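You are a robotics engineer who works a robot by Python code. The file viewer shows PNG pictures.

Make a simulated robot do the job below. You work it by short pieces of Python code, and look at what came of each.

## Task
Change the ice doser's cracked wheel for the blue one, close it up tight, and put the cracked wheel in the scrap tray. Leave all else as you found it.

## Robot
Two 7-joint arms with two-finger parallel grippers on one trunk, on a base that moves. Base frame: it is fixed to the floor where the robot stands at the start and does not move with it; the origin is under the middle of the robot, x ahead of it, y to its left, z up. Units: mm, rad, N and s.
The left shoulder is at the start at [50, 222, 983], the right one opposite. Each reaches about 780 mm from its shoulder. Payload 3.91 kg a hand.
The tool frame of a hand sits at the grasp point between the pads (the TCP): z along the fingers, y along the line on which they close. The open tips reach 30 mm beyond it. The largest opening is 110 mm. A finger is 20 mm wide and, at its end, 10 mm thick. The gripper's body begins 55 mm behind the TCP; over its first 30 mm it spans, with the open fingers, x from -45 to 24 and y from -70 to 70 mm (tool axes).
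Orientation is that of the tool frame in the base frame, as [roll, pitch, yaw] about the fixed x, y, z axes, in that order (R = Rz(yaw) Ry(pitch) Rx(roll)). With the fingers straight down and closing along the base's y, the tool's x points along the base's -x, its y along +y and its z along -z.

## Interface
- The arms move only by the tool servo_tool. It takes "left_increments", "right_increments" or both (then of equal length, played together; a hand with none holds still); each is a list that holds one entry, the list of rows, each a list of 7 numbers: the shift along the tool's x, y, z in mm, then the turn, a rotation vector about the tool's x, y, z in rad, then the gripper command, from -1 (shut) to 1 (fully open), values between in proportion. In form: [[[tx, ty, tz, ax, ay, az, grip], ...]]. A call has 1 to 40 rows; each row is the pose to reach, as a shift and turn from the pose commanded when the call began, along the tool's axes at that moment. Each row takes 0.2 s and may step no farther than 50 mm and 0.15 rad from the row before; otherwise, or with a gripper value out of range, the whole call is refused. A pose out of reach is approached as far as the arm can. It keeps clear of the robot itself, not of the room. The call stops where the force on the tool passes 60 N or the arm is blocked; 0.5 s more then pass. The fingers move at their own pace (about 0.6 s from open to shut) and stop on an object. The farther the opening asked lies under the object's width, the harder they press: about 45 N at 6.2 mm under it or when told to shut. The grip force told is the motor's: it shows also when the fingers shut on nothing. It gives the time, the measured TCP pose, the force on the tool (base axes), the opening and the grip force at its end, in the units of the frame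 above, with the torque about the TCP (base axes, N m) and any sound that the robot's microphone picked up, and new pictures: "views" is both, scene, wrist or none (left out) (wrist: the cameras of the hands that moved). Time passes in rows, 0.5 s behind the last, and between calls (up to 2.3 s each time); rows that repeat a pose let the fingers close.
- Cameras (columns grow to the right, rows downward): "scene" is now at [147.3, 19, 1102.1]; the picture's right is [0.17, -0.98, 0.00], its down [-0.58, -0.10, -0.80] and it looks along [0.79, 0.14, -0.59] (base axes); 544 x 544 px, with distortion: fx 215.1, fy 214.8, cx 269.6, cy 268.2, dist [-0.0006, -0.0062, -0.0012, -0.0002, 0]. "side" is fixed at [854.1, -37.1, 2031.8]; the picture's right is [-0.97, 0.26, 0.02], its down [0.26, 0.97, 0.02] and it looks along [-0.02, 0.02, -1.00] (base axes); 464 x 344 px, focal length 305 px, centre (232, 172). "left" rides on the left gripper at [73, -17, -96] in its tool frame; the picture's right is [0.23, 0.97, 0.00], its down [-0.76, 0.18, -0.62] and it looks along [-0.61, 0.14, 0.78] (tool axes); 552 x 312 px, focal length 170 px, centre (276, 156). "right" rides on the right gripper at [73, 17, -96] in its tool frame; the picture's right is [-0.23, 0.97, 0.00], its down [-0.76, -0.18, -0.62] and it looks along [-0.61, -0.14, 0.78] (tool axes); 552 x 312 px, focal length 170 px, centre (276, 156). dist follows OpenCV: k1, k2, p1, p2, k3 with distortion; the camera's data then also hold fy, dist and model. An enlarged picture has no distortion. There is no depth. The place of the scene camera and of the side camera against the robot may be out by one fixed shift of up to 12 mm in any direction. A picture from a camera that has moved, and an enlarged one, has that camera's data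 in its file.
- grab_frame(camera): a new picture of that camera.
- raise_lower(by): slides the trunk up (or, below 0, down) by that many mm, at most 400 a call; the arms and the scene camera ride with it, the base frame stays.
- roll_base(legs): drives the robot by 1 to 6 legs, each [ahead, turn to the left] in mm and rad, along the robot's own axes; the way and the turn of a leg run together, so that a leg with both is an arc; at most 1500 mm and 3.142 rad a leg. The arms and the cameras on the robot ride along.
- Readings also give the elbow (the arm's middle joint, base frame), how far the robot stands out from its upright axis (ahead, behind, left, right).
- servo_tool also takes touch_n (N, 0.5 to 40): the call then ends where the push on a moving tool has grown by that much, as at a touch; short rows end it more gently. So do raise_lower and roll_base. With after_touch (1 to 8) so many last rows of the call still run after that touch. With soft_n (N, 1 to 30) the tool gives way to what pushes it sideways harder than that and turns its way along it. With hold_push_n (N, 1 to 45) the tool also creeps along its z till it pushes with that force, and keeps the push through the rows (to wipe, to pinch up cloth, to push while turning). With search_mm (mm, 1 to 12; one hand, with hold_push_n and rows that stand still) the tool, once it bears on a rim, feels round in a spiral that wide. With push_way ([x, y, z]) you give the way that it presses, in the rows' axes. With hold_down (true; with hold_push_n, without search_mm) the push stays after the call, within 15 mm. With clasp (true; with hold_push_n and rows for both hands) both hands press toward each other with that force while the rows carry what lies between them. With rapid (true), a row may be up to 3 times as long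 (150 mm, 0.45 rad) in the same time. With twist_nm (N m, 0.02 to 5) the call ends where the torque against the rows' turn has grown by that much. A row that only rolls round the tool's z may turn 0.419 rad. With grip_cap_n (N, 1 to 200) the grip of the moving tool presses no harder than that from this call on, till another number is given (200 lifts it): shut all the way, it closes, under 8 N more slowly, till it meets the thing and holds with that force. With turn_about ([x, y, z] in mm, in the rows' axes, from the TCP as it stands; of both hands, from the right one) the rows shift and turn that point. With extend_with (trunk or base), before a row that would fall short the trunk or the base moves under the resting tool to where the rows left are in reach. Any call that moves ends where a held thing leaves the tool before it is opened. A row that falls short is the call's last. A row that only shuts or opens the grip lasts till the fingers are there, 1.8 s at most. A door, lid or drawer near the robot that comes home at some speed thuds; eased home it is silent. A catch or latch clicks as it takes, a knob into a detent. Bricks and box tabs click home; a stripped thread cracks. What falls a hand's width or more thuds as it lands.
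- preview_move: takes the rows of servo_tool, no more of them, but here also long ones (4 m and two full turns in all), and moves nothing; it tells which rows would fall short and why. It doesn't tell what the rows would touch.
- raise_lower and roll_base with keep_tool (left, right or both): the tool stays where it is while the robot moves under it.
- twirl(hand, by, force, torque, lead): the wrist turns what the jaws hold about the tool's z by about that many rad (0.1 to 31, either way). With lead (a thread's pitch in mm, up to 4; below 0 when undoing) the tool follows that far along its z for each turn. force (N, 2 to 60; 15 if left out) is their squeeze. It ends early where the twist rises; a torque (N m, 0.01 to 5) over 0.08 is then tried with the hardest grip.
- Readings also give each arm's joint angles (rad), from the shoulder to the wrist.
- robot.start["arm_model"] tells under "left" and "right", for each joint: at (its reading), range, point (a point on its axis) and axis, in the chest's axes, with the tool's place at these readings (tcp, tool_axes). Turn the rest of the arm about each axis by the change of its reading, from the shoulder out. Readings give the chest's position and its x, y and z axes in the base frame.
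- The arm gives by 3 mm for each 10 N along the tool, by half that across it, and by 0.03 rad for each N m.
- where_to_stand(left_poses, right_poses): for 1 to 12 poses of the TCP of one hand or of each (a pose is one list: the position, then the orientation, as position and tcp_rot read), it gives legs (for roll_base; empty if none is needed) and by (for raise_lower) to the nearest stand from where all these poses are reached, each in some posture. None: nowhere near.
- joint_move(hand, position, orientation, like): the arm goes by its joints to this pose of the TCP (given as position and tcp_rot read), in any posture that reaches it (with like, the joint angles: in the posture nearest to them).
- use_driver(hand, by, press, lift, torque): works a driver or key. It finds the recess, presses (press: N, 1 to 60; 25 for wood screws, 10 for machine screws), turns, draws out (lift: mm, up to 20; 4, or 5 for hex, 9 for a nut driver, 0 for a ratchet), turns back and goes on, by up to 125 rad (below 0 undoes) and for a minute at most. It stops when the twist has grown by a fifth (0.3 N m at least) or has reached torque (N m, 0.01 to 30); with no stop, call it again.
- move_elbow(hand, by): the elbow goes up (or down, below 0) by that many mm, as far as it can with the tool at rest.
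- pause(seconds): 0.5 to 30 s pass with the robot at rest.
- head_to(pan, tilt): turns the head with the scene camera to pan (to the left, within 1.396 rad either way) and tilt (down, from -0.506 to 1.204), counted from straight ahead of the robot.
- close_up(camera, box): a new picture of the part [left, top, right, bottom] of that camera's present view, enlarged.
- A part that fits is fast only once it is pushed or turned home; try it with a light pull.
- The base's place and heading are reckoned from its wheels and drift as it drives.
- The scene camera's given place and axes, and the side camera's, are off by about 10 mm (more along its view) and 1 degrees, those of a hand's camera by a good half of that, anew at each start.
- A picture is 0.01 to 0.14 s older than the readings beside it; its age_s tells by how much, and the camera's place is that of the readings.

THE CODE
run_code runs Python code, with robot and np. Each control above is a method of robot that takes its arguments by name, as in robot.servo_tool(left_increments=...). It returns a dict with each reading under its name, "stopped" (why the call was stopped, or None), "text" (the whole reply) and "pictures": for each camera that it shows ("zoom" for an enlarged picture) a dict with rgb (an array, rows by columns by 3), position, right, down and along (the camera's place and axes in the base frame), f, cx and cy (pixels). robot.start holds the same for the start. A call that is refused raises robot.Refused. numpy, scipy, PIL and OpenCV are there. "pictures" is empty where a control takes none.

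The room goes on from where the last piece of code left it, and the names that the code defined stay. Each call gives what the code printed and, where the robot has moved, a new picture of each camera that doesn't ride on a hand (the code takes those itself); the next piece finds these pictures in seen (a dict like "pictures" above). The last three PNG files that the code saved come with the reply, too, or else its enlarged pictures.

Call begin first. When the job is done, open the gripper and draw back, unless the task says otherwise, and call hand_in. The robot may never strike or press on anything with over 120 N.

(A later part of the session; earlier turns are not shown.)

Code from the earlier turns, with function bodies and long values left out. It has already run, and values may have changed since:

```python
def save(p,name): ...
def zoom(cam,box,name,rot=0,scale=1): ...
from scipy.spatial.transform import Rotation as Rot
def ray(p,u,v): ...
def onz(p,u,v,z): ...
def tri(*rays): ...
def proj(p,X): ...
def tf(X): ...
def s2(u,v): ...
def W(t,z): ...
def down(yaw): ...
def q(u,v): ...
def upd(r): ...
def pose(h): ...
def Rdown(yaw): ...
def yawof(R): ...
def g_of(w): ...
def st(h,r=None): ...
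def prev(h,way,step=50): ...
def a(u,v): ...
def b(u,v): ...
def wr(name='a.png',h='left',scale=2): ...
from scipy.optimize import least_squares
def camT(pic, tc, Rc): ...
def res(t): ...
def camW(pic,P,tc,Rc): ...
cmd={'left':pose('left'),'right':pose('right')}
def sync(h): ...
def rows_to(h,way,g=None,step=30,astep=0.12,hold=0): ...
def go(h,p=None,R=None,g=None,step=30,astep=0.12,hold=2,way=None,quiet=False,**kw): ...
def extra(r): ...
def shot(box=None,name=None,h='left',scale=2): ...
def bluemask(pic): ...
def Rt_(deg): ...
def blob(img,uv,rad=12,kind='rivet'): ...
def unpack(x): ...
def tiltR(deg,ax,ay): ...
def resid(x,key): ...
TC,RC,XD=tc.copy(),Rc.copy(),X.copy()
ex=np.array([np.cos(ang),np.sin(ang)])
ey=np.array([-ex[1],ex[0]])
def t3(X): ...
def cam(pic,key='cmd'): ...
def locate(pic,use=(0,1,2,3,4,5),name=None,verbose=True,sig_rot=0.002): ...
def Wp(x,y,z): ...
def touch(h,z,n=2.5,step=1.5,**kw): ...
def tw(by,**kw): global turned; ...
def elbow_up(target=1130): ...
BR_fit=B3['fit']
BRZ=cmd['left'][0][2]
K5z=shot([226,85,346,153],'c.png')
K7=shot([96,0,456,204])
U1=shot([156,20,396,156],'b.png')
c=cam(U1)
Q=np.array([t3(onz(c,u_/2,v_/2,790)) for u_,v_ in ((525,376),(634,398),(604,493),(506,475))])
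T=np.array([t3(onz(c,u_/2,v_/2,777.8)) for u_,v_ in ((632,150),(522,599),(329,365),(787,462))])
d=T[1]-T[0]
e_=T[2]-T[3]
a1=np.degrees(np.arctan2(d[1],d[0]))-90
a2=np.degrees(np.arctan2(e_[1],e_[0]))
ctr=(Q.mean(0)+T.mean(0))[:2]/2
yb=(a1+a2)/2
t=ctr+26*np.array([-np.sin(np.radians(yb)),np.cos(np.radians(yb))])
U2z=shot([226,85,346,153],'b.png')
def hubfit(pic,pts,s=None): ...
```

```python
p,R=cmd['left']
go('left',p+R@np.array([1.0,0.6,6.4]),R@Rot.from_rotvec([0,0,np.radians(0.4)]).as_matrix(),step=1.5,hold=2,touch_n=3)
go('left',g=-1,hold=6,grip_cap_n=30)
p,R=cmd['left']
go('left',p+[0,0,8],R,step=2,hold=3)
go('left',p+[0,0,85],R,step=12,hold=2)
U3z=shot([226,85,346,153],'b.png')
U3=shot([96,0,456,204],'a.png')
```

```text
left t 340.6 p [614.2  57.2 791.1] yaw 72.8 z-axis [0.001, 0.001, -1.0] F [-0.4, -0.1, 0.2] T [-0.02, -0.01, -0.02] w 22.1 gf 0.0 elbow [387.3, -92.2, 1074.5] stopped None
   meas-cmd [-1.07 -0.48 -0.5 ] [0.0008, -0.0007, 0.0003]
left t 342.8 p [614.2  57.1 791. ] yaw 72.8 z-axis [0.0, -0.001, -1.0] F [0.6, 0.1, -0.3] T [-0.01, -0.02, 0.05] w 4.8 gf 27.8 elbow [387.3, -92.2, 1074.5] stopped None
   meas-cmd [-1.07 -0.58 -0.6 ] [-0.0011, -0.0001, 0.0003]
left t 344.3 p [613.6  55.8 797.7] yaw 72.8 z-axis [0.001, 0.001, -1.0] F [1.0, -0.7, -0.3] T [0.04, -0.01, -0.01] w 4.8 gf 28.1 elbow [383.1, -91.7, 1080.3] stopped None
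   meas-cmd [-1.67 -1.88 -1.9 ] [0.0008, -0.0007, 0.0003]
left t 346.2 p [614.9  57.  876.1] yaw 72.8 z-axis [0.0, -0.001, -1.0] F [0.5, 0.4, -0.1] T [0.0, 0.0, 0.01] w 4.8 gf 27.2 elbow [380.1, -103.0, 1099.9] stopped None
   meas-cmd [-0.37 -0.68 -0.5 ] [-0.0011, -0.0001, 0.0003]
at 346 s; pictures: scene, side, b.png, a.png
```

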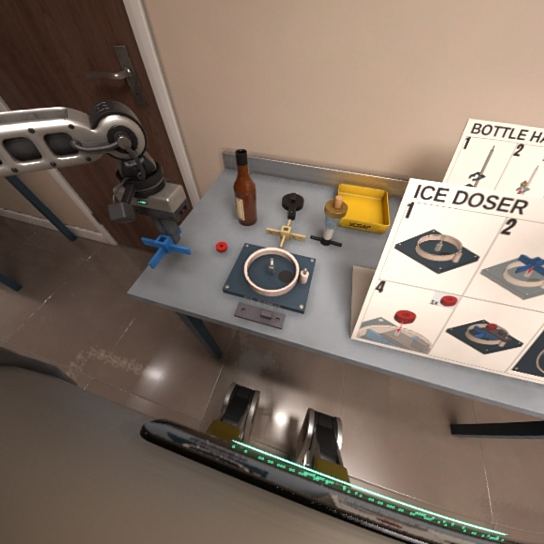

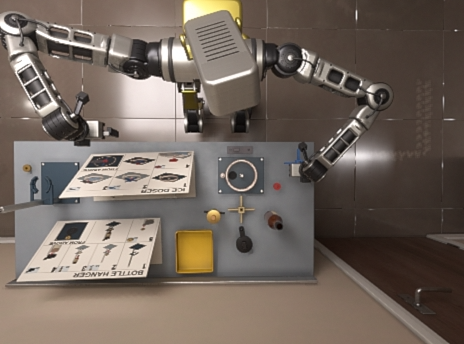

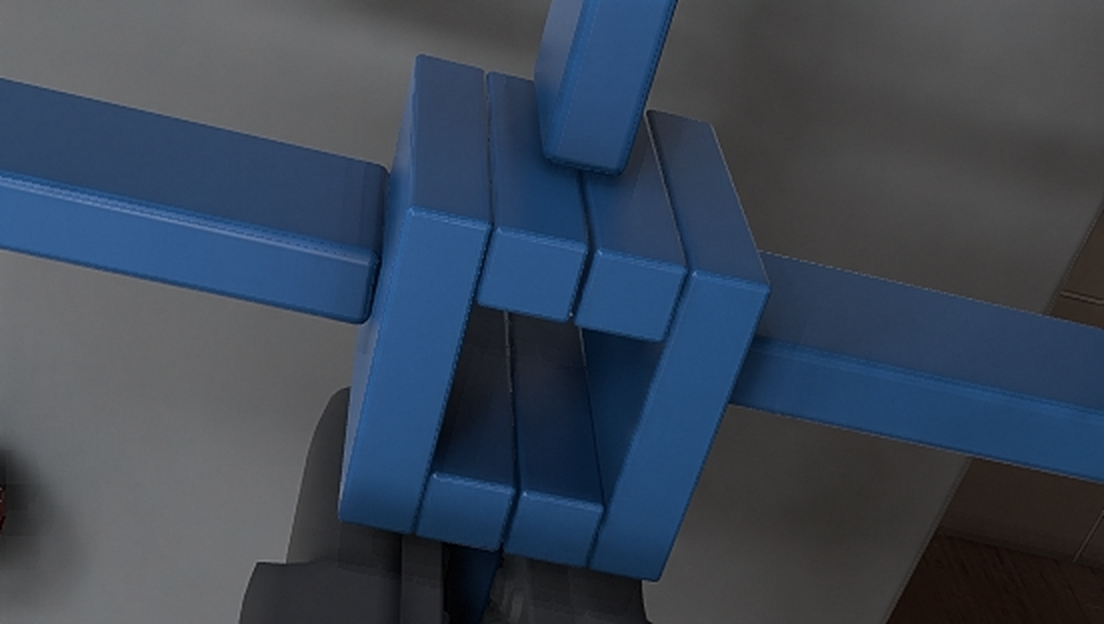

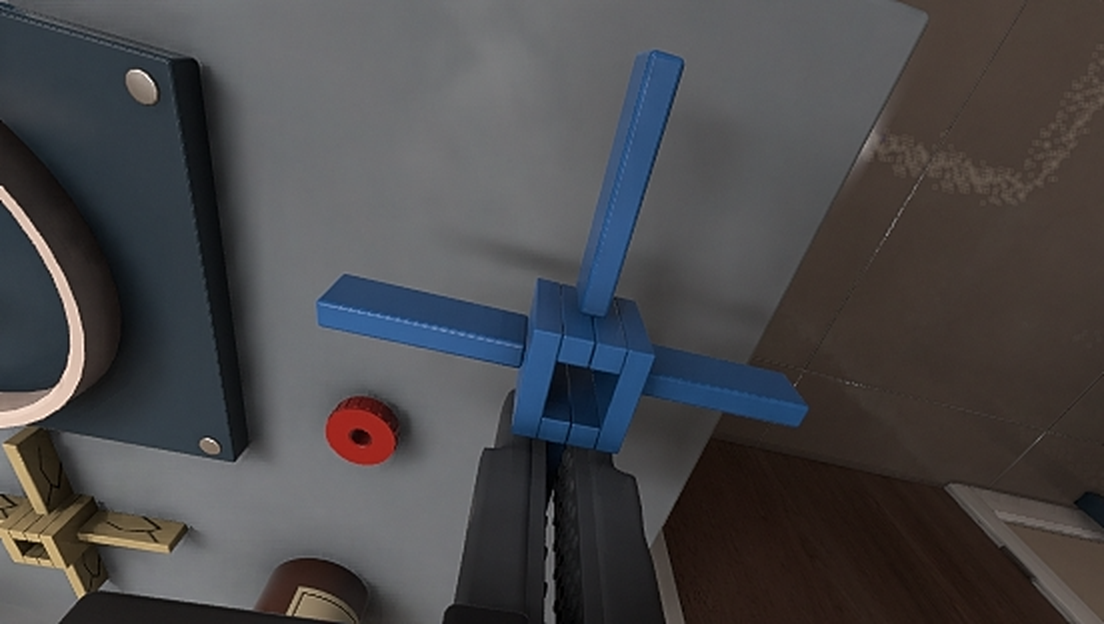

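```python
def align(tx,ty,use,n=3,tol=0.35,name=None):
    for i in range(n):
        pic=shot([96,0,456,204],name); locate(pic,use=use)
        t=t3(pic['fit'][0]); err=np.array([tx-t[0],ty-t[1]])
        if np.linalg.norm(err)<tol or i==n-1: return pic
        p,R=cmd['left']; go('left',p+np.array([*(ex*err[0]+ey*err[1]),0]),R,step=1,hold=2,quiet=True)
go('left',way=[(Wp(-100,0,878),Rt_(0)),(Wp(0.7,25.3,875),Rt_(0))],step=15,hold=1)
go('left',Wp(0.7,25.3,866),Rt_(0),step=3,hold=3)
U4=align(-0.05,26.1,(0,1,2,3,5))
p,R=cmd['left']
r=go('left',[p[0],p[1],840],R,step=2,hold=2,touch_n=3)
U5=align(-0.05,26.1,(0,1,2,3,5),name='a.png')
U5z=shot([226,85,346,153],'b.png')
```

```text
left t 350.0 p [839.6  37.2 875.3] yaw 72.4 z-axis [-0.004, 0.0, -1.0] F [0.2, -0.2, -0.3] T [0.01, 0.02, 0.07] w 4.8 gf 28.2 elbow [551.9, 0.8, 1083.0] stopped None
   meas-cmd [ 0.03 -0.09  0.3 ] [0.0001, 0.0037, 0.0043]
left t 351.3 p [838.5  36.6 865.7] yaw 72.4 z-axis [-0.004, 0.0, -1.0] F [0.1, 0.4, -0.8] T [0.05, 0.02, -0.01] w 4.8 gf 28.3 elbow [552.7, 1.4, 1077.3] stopped None
   meas-cmd [-1.07 -0.69 -0.3 ] [0.0001, 0.0037, 0.0043]
located ['FL', 'BL', 'BR', 'pin'] true-cmd (doser axes) [-1.27  0.83  0.06] rot mrad [0.02 0.04 2.01] res [-0.2 -0.2  0.3  0.   0.2 -0.  -0.3  0.3] TCP [ -0.57  26.13 866.06]
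located ['FL', 'BL', 'BR', 'pin'] true-cmd (doser axes) [-1.8   0.8   0.07] rot mrad [-0.16  0.13  1.96] res [-0.1 -0.2  0.2  0.1  0.2 -0.1 -0.2  0.4] TCP [ -0.58  26.07 866.07]
located ['FL', 'BL', 'BR', 'pin'] true-cmd (doser axes) [-0.69  0.36  0.89] rot mrad [0.05 0.11 2.17] res [-0.1 -0.2  0.3  0.2  0.2 -0.  -0.3  0.3] TCP [  1.06  25.66 866.89]
left t 355.9 p [840.3  36.4 838.6] yaw 72.4 z-axis [-0.004, 0.0, -1.0] F [-0.1, 0.3, -0.2] T [-0.02, 0.03, 0.01] w 4.8 gf 28.1 elbow [556.2, 1.1, 1065.8] stopped None
   meas-cmd [-0.27 -0.56 -1.4 ] [0.0001, 0.0037, 0.0043]
located ['FL', 'BL', 'BR', 'pin'] true-cmd (doser axes) [-0.54  0.62 -0.81] rot mrad [-0.06  0.    1.93] res [-0.2 -0.1  0.3 -0.   0.3 -0.2 -0.2  0.3] TCP [  1.21  25.91 839.19]
located ['FL', 'BL', 'BR', 'pin'] true-cmd (doser axes) [-0.36  0.21  0.19] rot mrad [-0.06  0.08  2.34] res [-0.1 -0.3  0.1  0.2  0.3 -0.1 -0.2  0.3] TCP [  0.13  25.69 840.19]
located ['FL', 'BL', 'BR', 'pin'] true-cmd (doser axes) [-0.98  0.29 -0.81] rot mrad [-0.38 -0.11  2.8 ] res [-0.2 -0.1  0.3 -0.2  0.3 -0.1 -0.3  0.4] TCP [ -0.67  26.18 839.19]
at 358 s; pictures: scene, side, a.png, b.png
```

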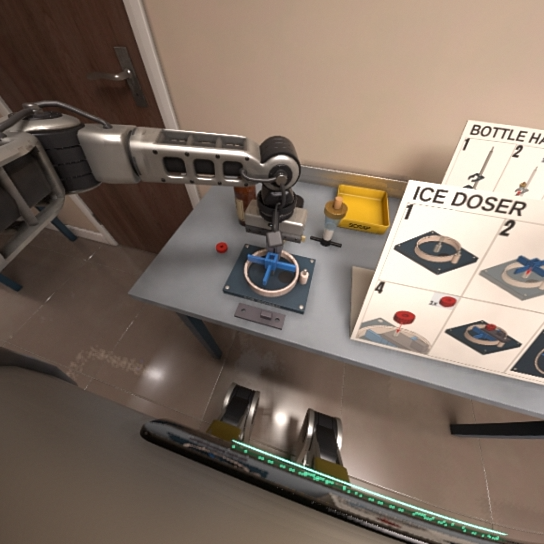

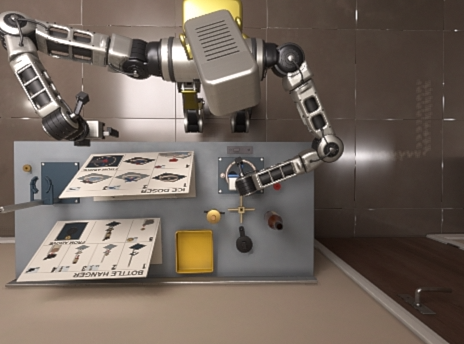

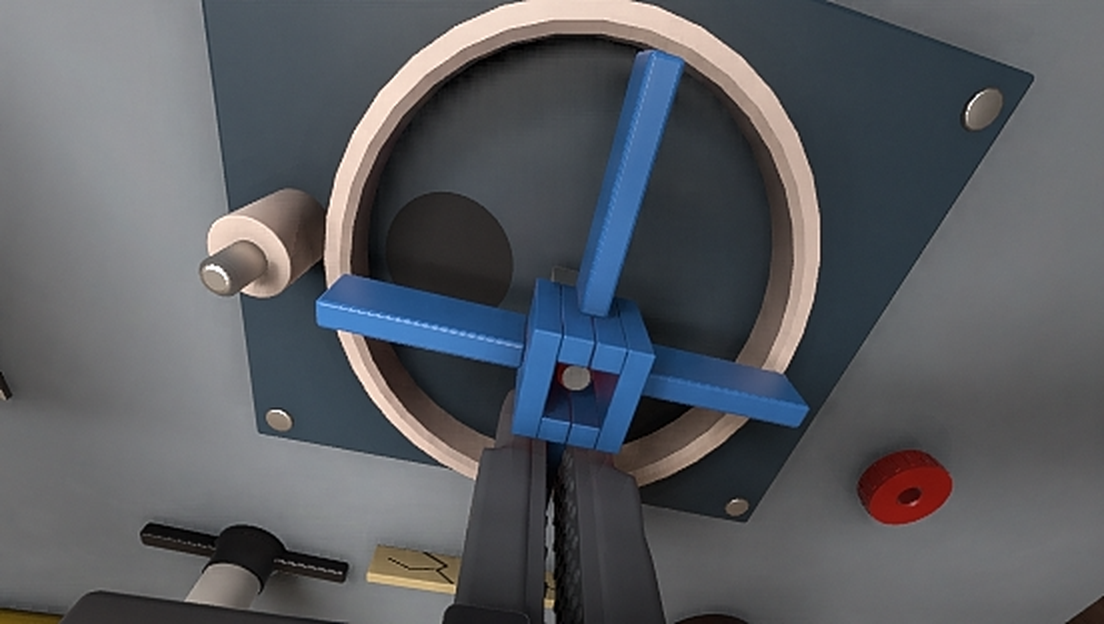

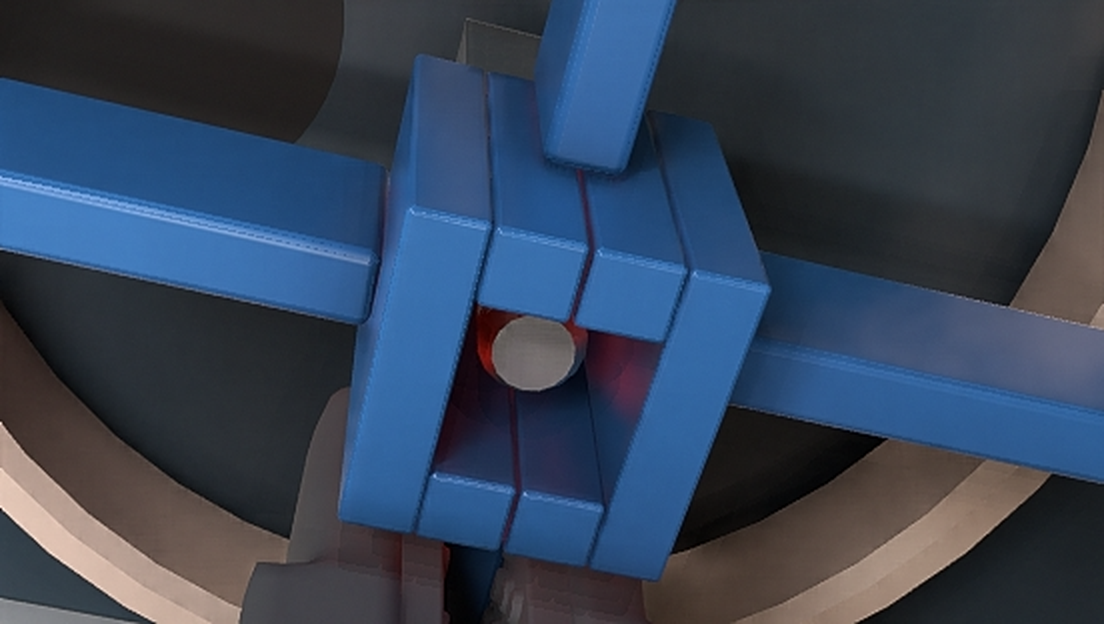

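```python
p,R=cmd['left']
cmd_xy=p+np.array([*(ex*0.3),0])
go('left',cmd_xy,R,step=1,hold=0,quiet=True)
r=touch('left',803,n=4,step=1.2)
U6=shot([96,0,456,204],'a.png'); locate(U6,use=(0,1,2,3,5))
U6z=shot([226,85,346,153],'b.png')
```

```text
(resynced)
left t 364.8 p [838.4  37.3 807.2] yaw 72.4 z-axis [-0.004, -0.002, -1.0] F [0.0, -0.1, -0.2] T [-0.04, 0.03, 0.01] w 4.8 gf 27.5 elbow [557.8, -2.1, 1049.1] stopped stopped in row 31 (left hand): the force on the tool changed by as much as was asked; the commanded pose now lies on the row's line, as far along as the tool got
   meas-cmd [-1.27 -0.57  4.2 ] [-0.0018, 0.0043, 0.0043]
  | stopped in row 31 (left hand): the force on the tool changed by as much as was asked; the commanded pose now lies on the row's line, as far along as the tool got
located ['BL', 'BR', 'pin'] true-cmd (doser axes) [-0.44  0.56 -0.19] rot mrad [-1.39 -0.12  1.38] res [ 0.1 -0.4  0.2 -0.3 -0.2  0.6] TCP [  0.17  26.44 807.01]
at 365 s; pictures: scene, side, a.png, b.png
```

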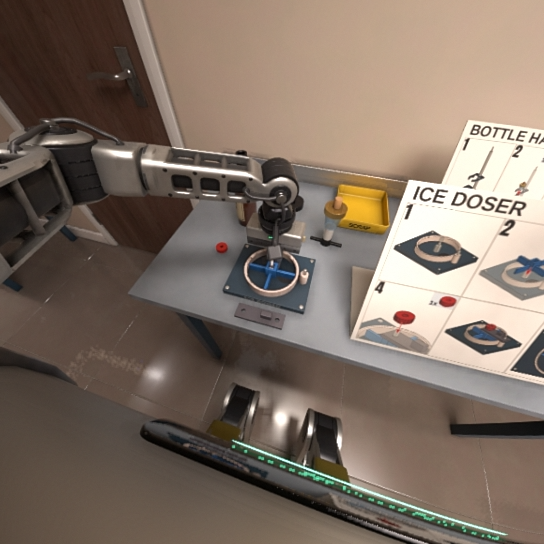

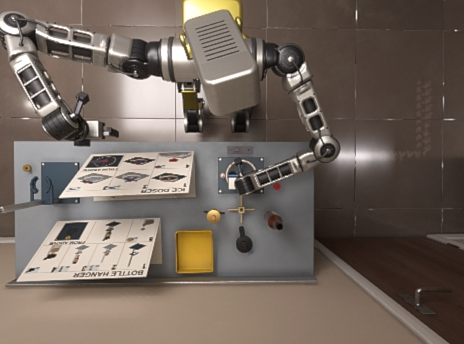

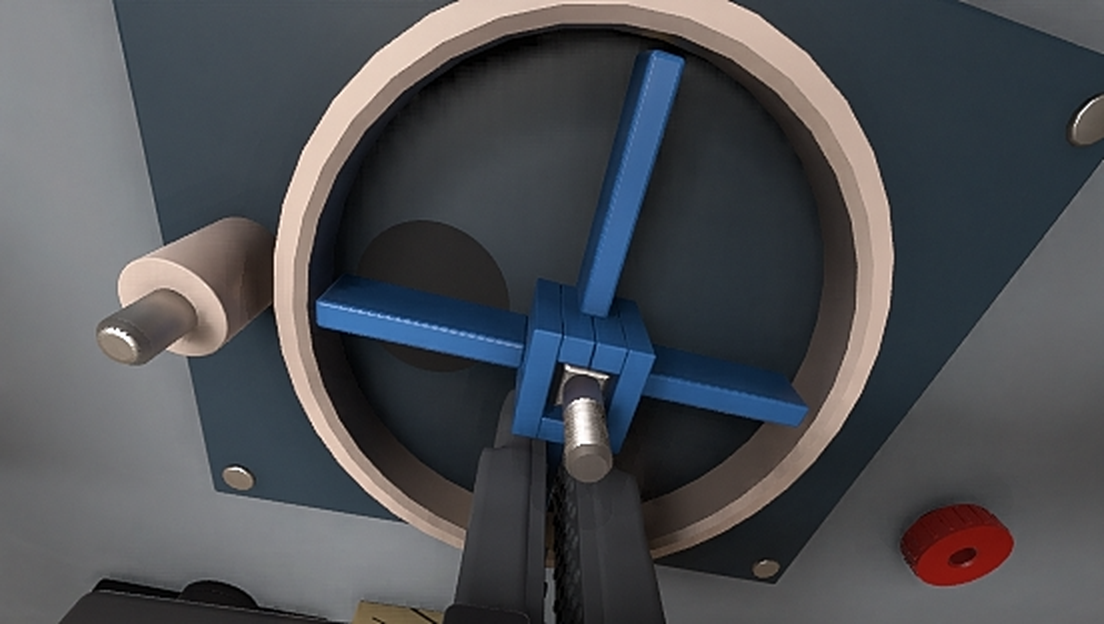

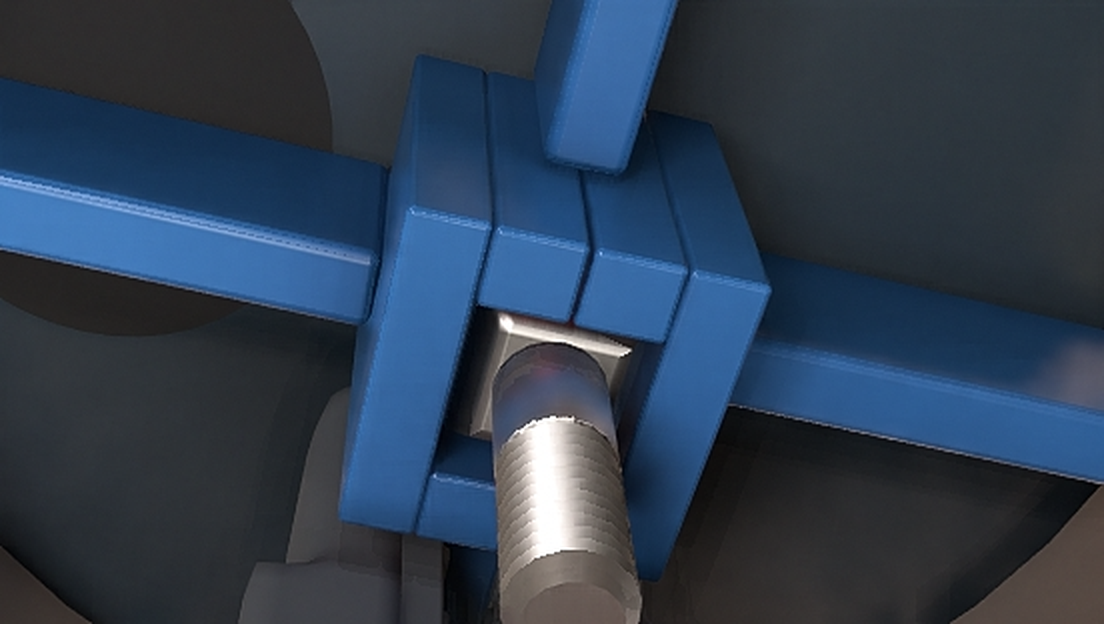

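```python
go('left',g=g_of(22),hold=4)
p,R=cmd['left']
go('left',[p[0],p[1],885],R,step=10,hold=1)
U7=shot([96,0,456,204],'a.png')
go('left',Wp(20,-106,880),Rt_(90),g=g_of(24),step=20,astep=0.12,hold=0)
go('left',Wp(20,-106,820),Rt_(90),step=12,hold=0)
go('left',Wp(20,-106,803),Rt_(90),step=3,hold=3,touch_n=3)
B9z=shot([216,70,336,138],'b.png'); print(BRZ)
```

```text
left t 366.2 p [838.3  37.3 807.2] yaw 72.4 z-axis [-0.004, -0.002, -1.0] F [-0.8, -0.5, 0.5] T [-0.05, 0.03, -0.02] w 22.2 gf 0.1 elbow [559.2, -2.8, 1049.2] stopped None
   meas-cmd [-1.37 -0.57  0.  ] [-0.0018, 0.0043, 0.0043]
left t 368.3 p [838.3  36.8 885.9] yaw 72.3 z-axis [-0.002, -0.002, -1.0] F [0.1, -1.0, -0.6] T [0.0, -0.02, 0.0] w 22.2 gf 0.0 elbow [554.5, 2.7, 1083.6] stopped None
   meas-cmd [-1.37 -1.07  0.9 ] [-0.0024, 0.0024, 0.0023]
left t 371.5 p [819.9 -95.7 879.5] yaw 162.1 z-axis [0.0, 0.004, -1.0] F [0.6, 1.4, 0.0] T [0.02, 0.01, -0.02] w 23.7 gf 0.1 elbow [544.7, -2.6, 1062.2] stopped None
   meas-cmd [ 2.2  -2.09 -0.5 ] [0.0037, -0.0002, -0.0015]
left t 372.9 p [816.3 -93.7 820.1] yaw 162.0 z-axis [-0.0, 0.002, -1.0] F [0.7, -0.2, 0.2] T [0.0, 0.01, 0.02] w 23.7 gf 0.1 elbow [542.3, -13.0, 1029.8] stopped None
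   meas-cmd [-1.4  -0.09  0.1 ] [0.0018, 0.0005, -0.0025]
left t 374.9 p [817.8 -92.6 801.6] yaw 162.0 z-axis [-0.0, 0.002, -1.0] F [0.6, 0.0, -0.5] T [-0.04, -0.02, -0.02] w 23.7 gf 0.1 elbow [543.7, -14.7, 1024.1] stopped None
   meas-cmd [ 0.1   1.01 -1.4 ] [0.0018, 0.0005, -0.0035]
798.9
at 375 s; pictures: scene, side, a.png, b.png
```

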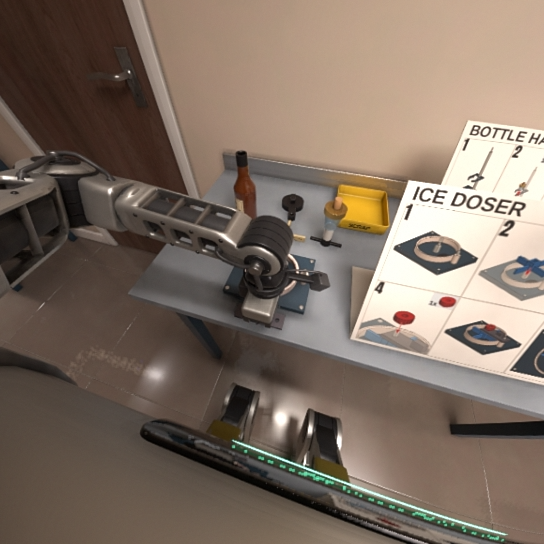

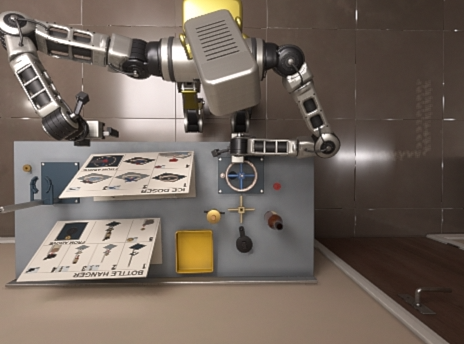

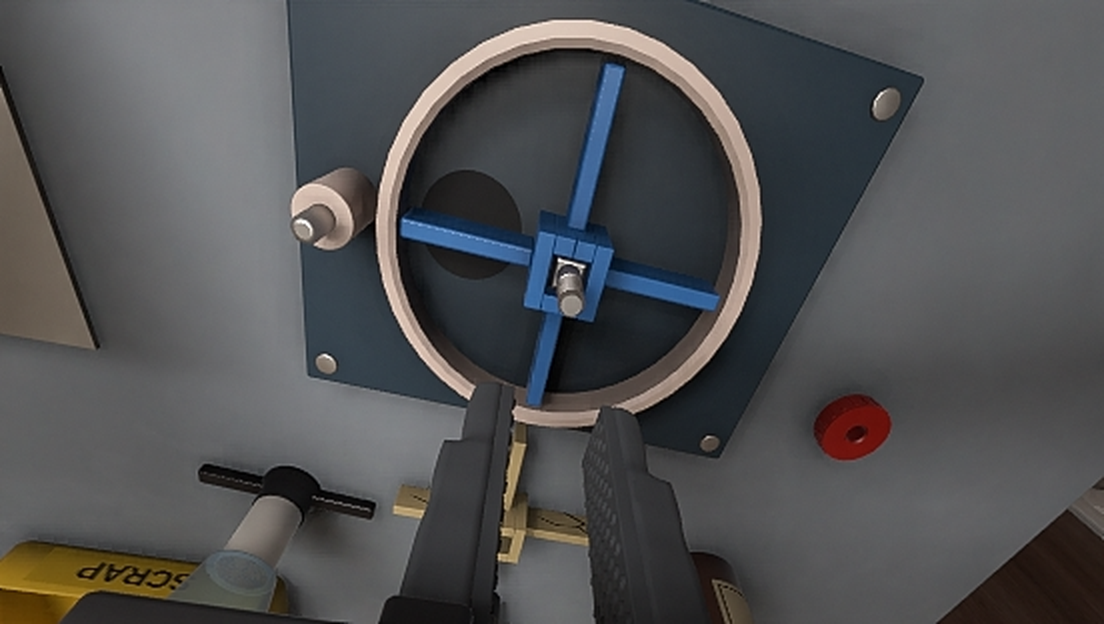

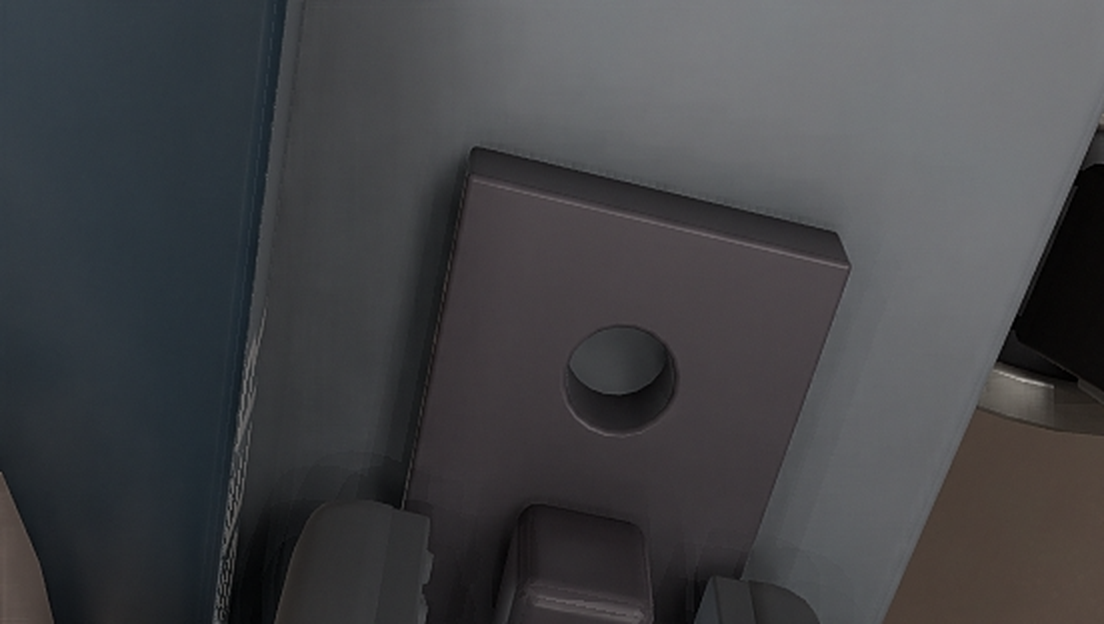

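```python
def offs(pic,refpts,nowpts,zref):
    c=camT(pic,TC,RC); P=np.array([onz(c,u_/2,v_/2,zref) for u_,v_ in refpts])
    def f(x):
        Rz=Rot.from_rotvec([0,0,x[3]]).as_matrix()
        return np.concatenate([proj(c,Rz@p+x[:3])*2-np.array(uv) for p,uv in zip(P,nowpts)])
    so=least_squares(f,np.zeros(4)); print(P,so.x*[1,1,1,57.3],np.round(so.fun,1)); return so.x
x=offs(B9z,((461,184),(848,278),(613,391)),((468,177),(850,268),(621,380)),31.7)
p,R=cmd['left']
go('left',p+R@np.array([x[0],x[1],min(max(x[2],2),3.6)]),R,step=1,hold=2,touch_n=3)
go('left',g=-1,hold=6,grip_cap_n=30)
p,R=cmd['left']
go('left',p+[0,0,8],R,step=2,hold=3)
go('left',[p[0],p[1],885],R,step=12,hold=2)
B10z=shot([216,70,336,138],'b.png')
elbow_up(1110)
```

```text
[[ 37.59 -15.87  31.7 ]
 [ 37.63  15.43  31.7 ]
 [ 24.07  -0.24  31.7 ]] [ 0.01  0.83  2.39 -0.44] [ 0.9  0.3  0.5 -0.9 -1.5  0.6]
left t 376.1 p [816.6 -94.6 800.5] yaw 162.0 z-axis [-0.0, 0.002, -1.0] F [-0.5, 0.1, 0.3] T [0.04, -0.01, 0.0] w 23.7 gf 0.0 elbow [542.5, -17.0, 1020.3] stopped None
   meas-cmd [-0.85 -0.2  -0.11] [0.0018, 0.0005, -0.0025]
left t 378.3 p [816.6 -94.6 800.5] yaw 162.1 z-axis [-0.001, 0.001, -1.0] F [-0.2, -0.7, -0.6] T [-0.01, -0.01, 0.0] w 11.1 gf 27.0 elbow [542.5, -17.0, 1020.3] stopped None
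   meas-cmd [-0.85 -0.2  -0.11] [0.0009, 0.0008, -0.0015]
left t 379.8 p [816.8 -95.1 808.5] yaw 162.1 z-axis [-0.001, 0.001, -1.0] F [0.3, 0.0, 0.5] T [-0.03, -0.01, 0.03] w 11.1 gf 27.0 elbow [539.9, -12.0, 1023.6] stopped None
   meas-cmd [-0.65 -0.7  -0.11] [0.0009, 0.0008, -0.0015]
left t 381.8 p [817.3 -95.5 884.7] yaw 162.1 z-axis [-0.001, 0.001, -1.0] F [0.7, -0.3, -0.7] T [0.04, -0.03, 0.0] w 11.1 gf 26.9 elbow [543.2, -5.1, 1059.3] stopped None
   meas-cmd [-0.15 -1.1  -0.3 ] [0.0009, 0.0008, -0.0015]
left t 382.6 p [817.3 -95.7 884.3] yaw 162.1 z-axis [-0.001, 0.001, -1.0] F [0.1, -0.4, -0.6] T [0.0, -0.01, -0.03] w 11.1 gf 26.8 elbow [546.7, 1.8, 1100.4] stopped None
at 383 s; pictures: scene, side, b.png
```

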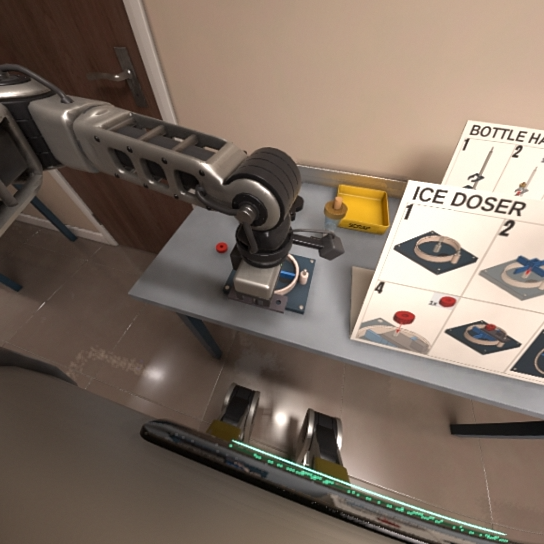

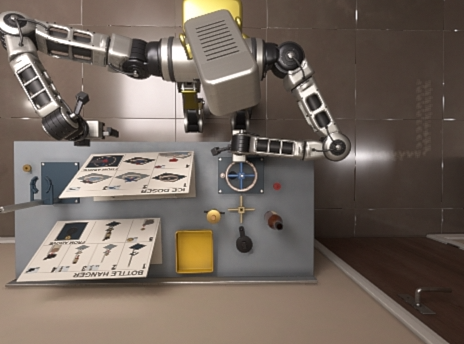

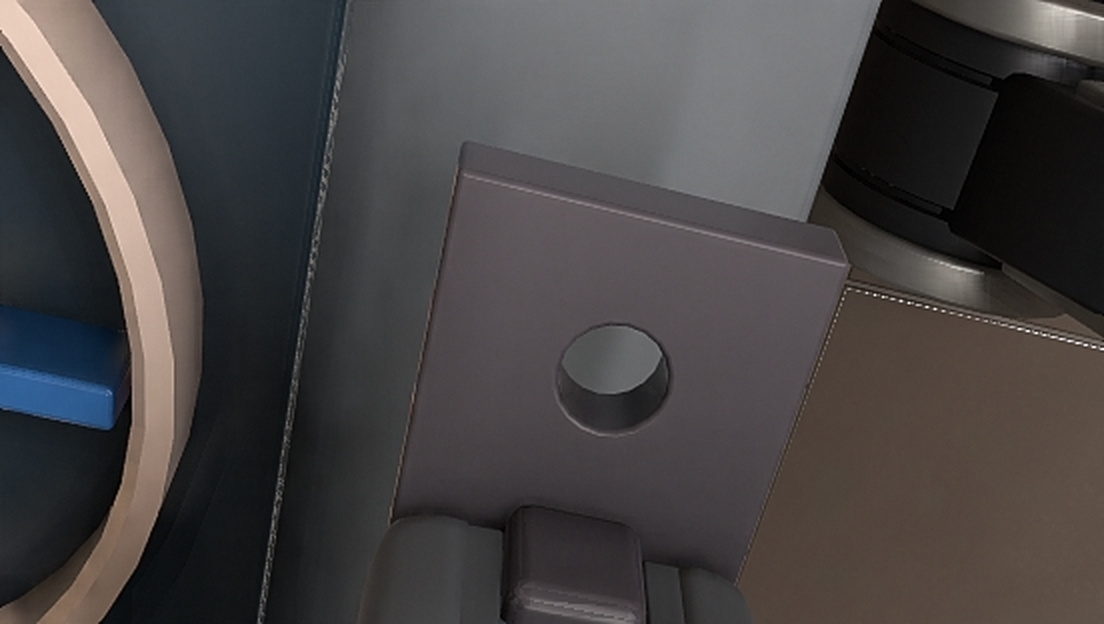

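```python
x=offs(B10z,((461,184),(848,278),(613,391)),((461,175),(848,267),(613,380)),31.7)
_,R=cmd['left']; dd=R@np.array([x[0],x[1],0]); tx,ty=52.2-dd[:2]@ex,0.0-dd[:2]@ey; print(tx,ty)
go('left',Wp(tx,ty-0.5,885),Rt_(90),step=15,hold=0)
go('left',Wp(tx,ty-0.5,873),Rt_(90),step=3,hold=3)
B11=align(tx,ty,(0,1,2,3),name='a.png',tol=0.45)
print('yaw',np.degrees(yawof(B11['fit'][1])),np.degrees(yawof(BR_fit[1])))
zoom('scene',[245,225,325,305],'c.png',0,1.5)
```

```text
[[ 37.59 -15.87  31.7 ]
 [ 37.63  15.43  31.7 ]
 [ 24.07  -0.24  31.7 ]] [ 0.5   0.05  0.89 -0.26] [ 0.1 -0.6 -0.6 -0.3  0.5  0.9]
51.70199391151134 0.05101617061977246
left t 384.7 p [879.5  -2.5 884.5] yaw 162.1 z-axis [-0.001, 0.001, -1.0] F [-0.6, -0.3, 0.1] T [0.01, -0.01, -0.04] w 11.1 gf 26.6 elbow [589.3, 8.6, 1097.8] stopped None
   meas-cmd [-0.73  0.36 -0.5 ] [0.0009, 0.0008, -0.0015]
left t 386.2 p [880.   -2.3 871.9] yaw 162.1 z-axis [-0.001, 0.001, -1.0] F [0.1, 0.5, -0.7] T [0.01, 0.01, 0.01] w 11.1 gf 26.4 elbow [592.9, 9.6, 1093.6] stopped None
   meas-cmd [-0.23  0.56 -1.1 ] [0.0009, 0.0008, -0.0015]
located ['FR', 'BL', 'BR'] true-cmd (doser axes) [-0.58  1.4   0.14] rot mrad [-0.15 -0.03 -1.33] res [ 0.1  0.2 -0.3 -0.2  0.1 -0.1] TCP [ 51.12   0.95 873.14]
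located ['FR', 'BL', 'BR'] true-cmd (doser axes) [-0.93  1.34  0.05] rot mrad [-0.22 -0.14 -1.15] res [ 0.1  0.2 -0.3 -0.2  0.  -0. ] TCP [ 51.36  -0.01 873.05]
yaw 162.08414571117478 162.1930528940105
at 387 s; pictures: scene, side, a.png, c.png
```

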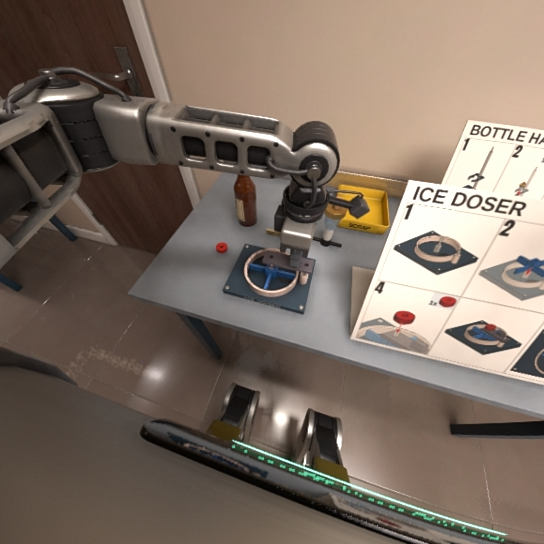

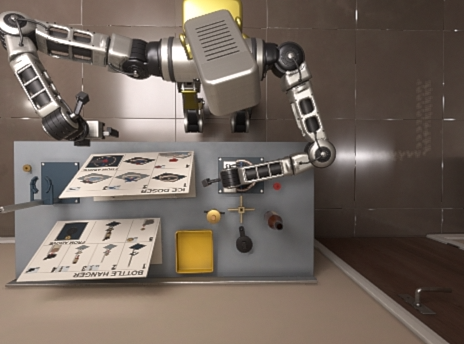

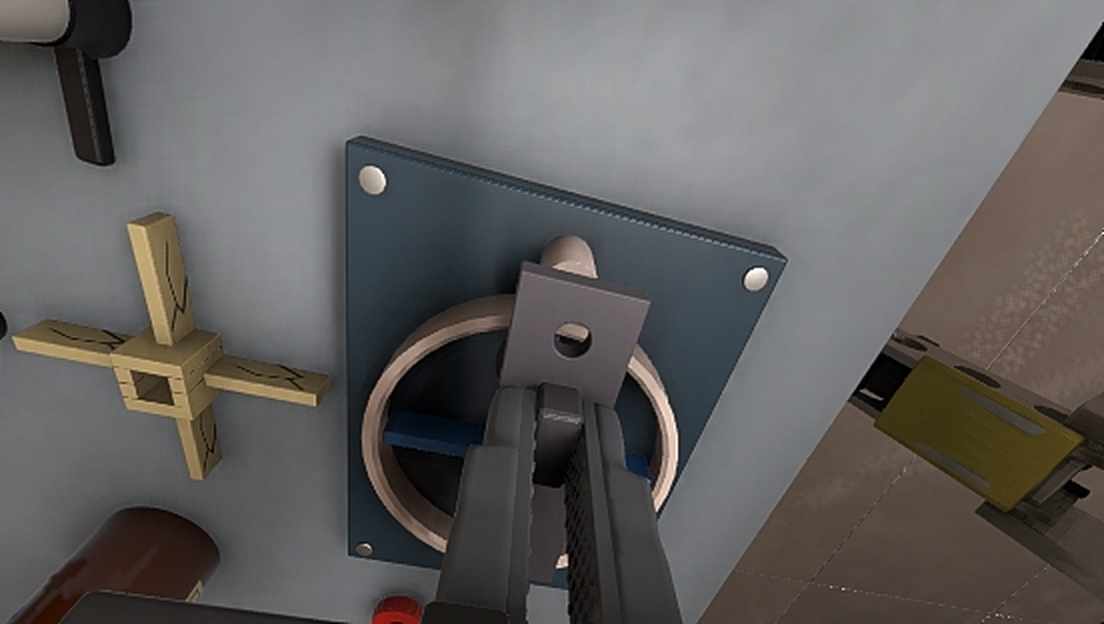

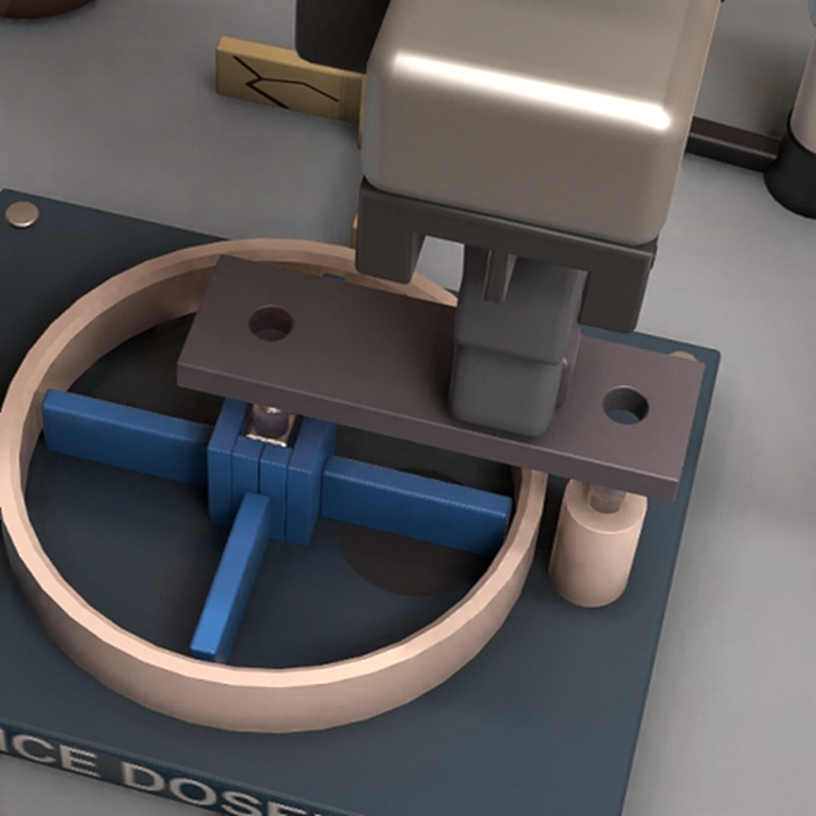

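```python
r=touch('left',841,n=4,step=1)
B12=shot([96,0,456,204],'a.png'); locate(B12,use=(0,1,2,3))
B12z=shot([216,70,336,138],'b.png')
zoom('scene',[245,225,325,305],'c.png',0,1.5)
```

```text
(resynced)
left t 392.1 p [880.9  -5.1 854.9] yaw 162.1 z-axis [-0.003, 0.001, -1.0] F [0.6, -0.5, 0.6] T [0.04, 0.05, 0.01] w 11.1 gf 26.6 elbow [595.1, 8.6, 1081.6] stopped stopped in row 22 (left hand): the force on the tool changed by as much as was asked; the commanded pose now lies on the row's line, as far along as the tool got
   meas-cmd [ 0.4  -1.21 13.9 ] [0.0015, 0.0027, -0.0015]
  | stopped in row 22 (left hand): the force on the tool changed by as much as was asked; the commanded pose now lies on the row's line, as far along as the tool got
located ['FR', 'BL', 'BR'] true-cmd (doser axes) [-0.02  0.76 -0.17] rot mrad [ 0.22  0.47 -1.2 ] res [-0.2  0.1 -0.3  0.2  0.3 -0.2] TCP [ 52.26  -0.58 854.73]
at 392 s; pictures: scene, side, a.png, b.png, c.png
```

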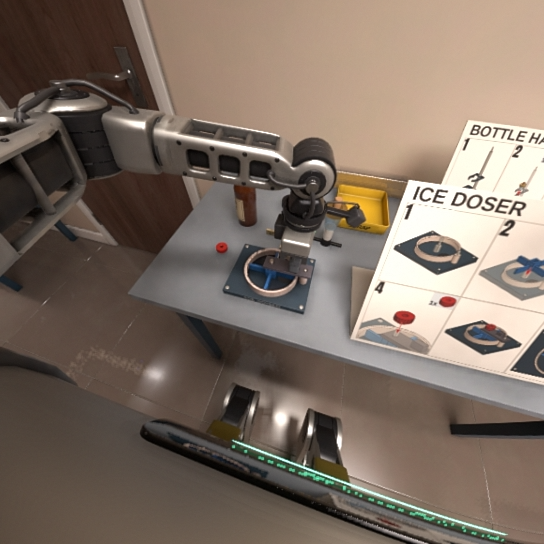

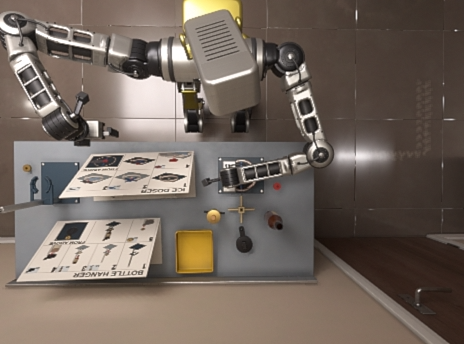

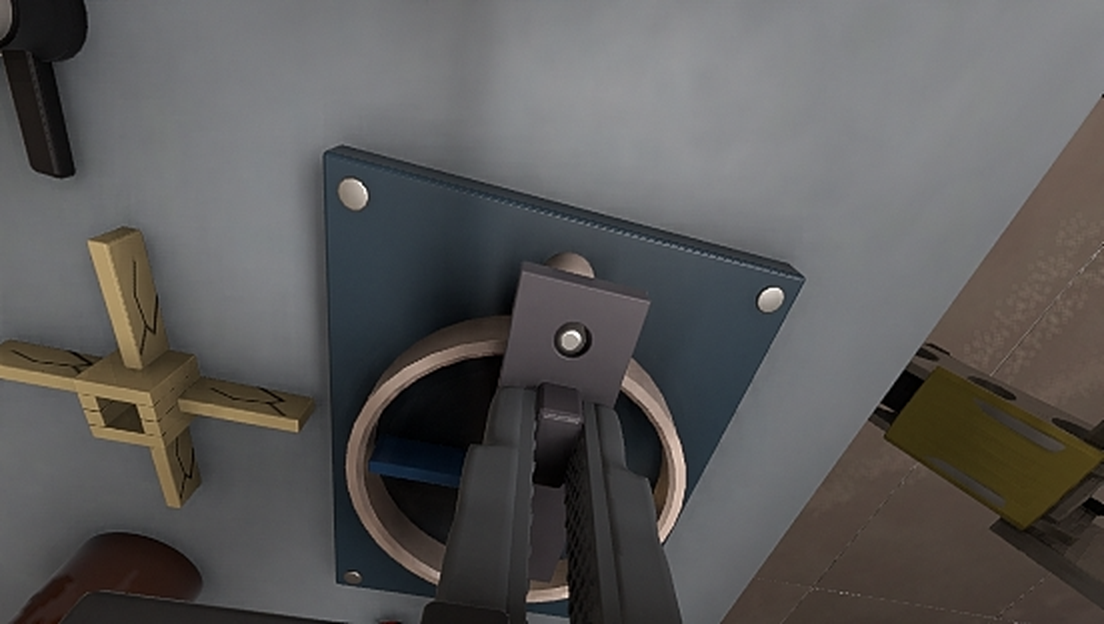

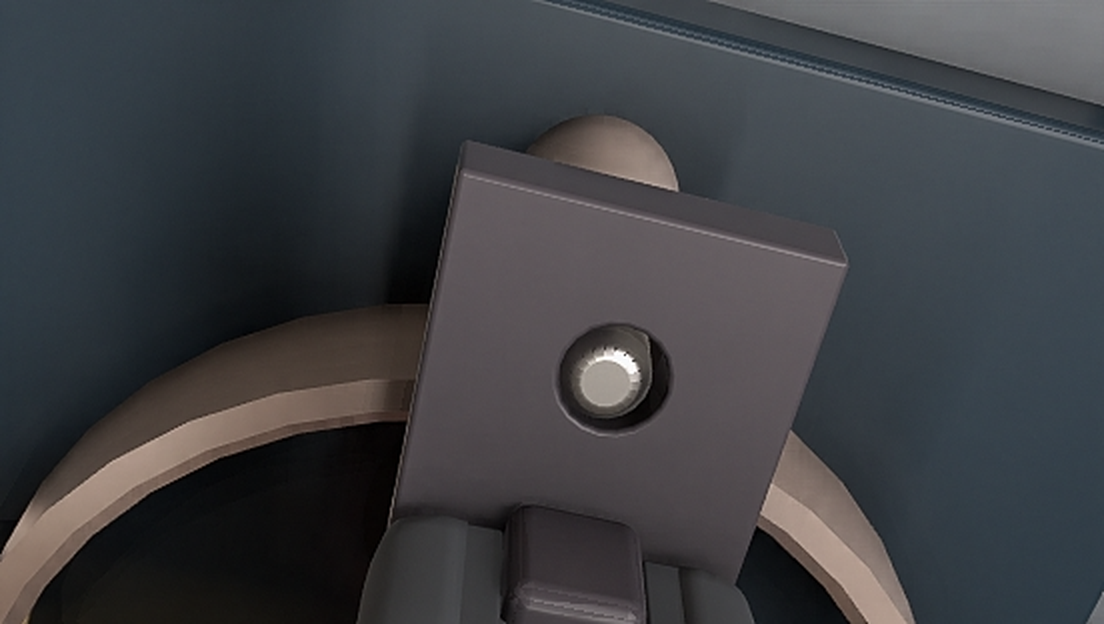

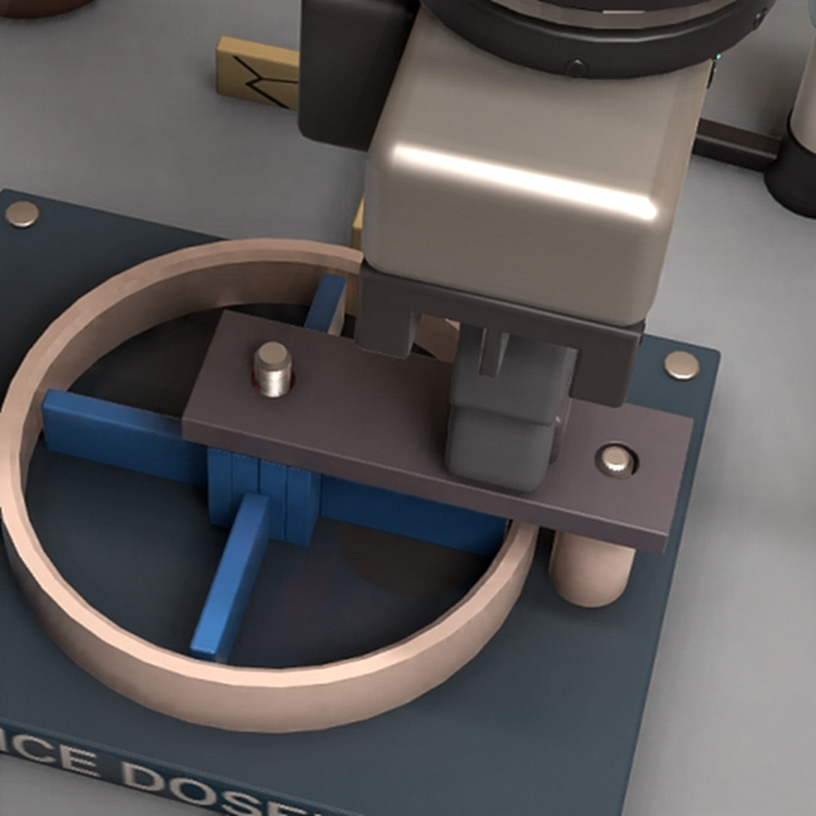

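```python
p,R=cmd['left']
go('left',p+np.array([*(ex*-0.4+ey*0.7),0.3]),R,step=1,hold=1)
r=touch('left',841,n=5,step=0.8)
B12=shot([96,0,456,204],'a.png'); locate(B12,use=(0,1,2,3))
B12z=shot([216,70,336,138],'b.png')
zoom('scene',[245,225,325,305],'c.png',0,1.5)
```

```text
left t 392.5 p [879.5  -3.9 854.3] yaw 162.1 z-axis [-0.001, 0.001, -1.0] F [-0.1, 1.0, 0.0] T [0.02, 0.0, 0.0] w 11.1 gf 26.4 elbow [595.1, 8.6, 1081.6] stopped None
   meas-cmd [-0.84 -0.8  -0.9 ] [0.0009, 0.0008, -0.0015]
  (resynced)
left t 395.7 p [878.9  -2.7 846.6] yaw 162.1 z-axis [0.001, 0.0, -1.0] F [0.7, -0.9, 1.2] T [-0.04, -0.05, 0.03] w 11.1 gf 26.4 elbow [593.3, 7.0, 1078.1] stopped stopped in row 13 (left hand): the force on the tool changed by as much as was asked; the commanded pose now lies on the row's line, as far along as the tool got
   meas-cmd [-1.44  0.4   5.6 ] [0.0003, -0.0011, -0.0015]
  | stopped in row 13 (left hand): the force on the tool changed by as much as was asked; the commanded pose now lies on the row's line, as far along as the tool got
located ['FR', 'BL', 'BR'] true-cmd (doser axes) [-0.61  0.95  0.54] rot mrad [-0.38 -0.3  -1.05] res [ 0.2  0.2 -0.3 -0.3 -0.1  0.1] TCP [ 51.27   0.3  847.14]
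at 396 s; pictures: scene, side, a.png, b.png, c.png
```

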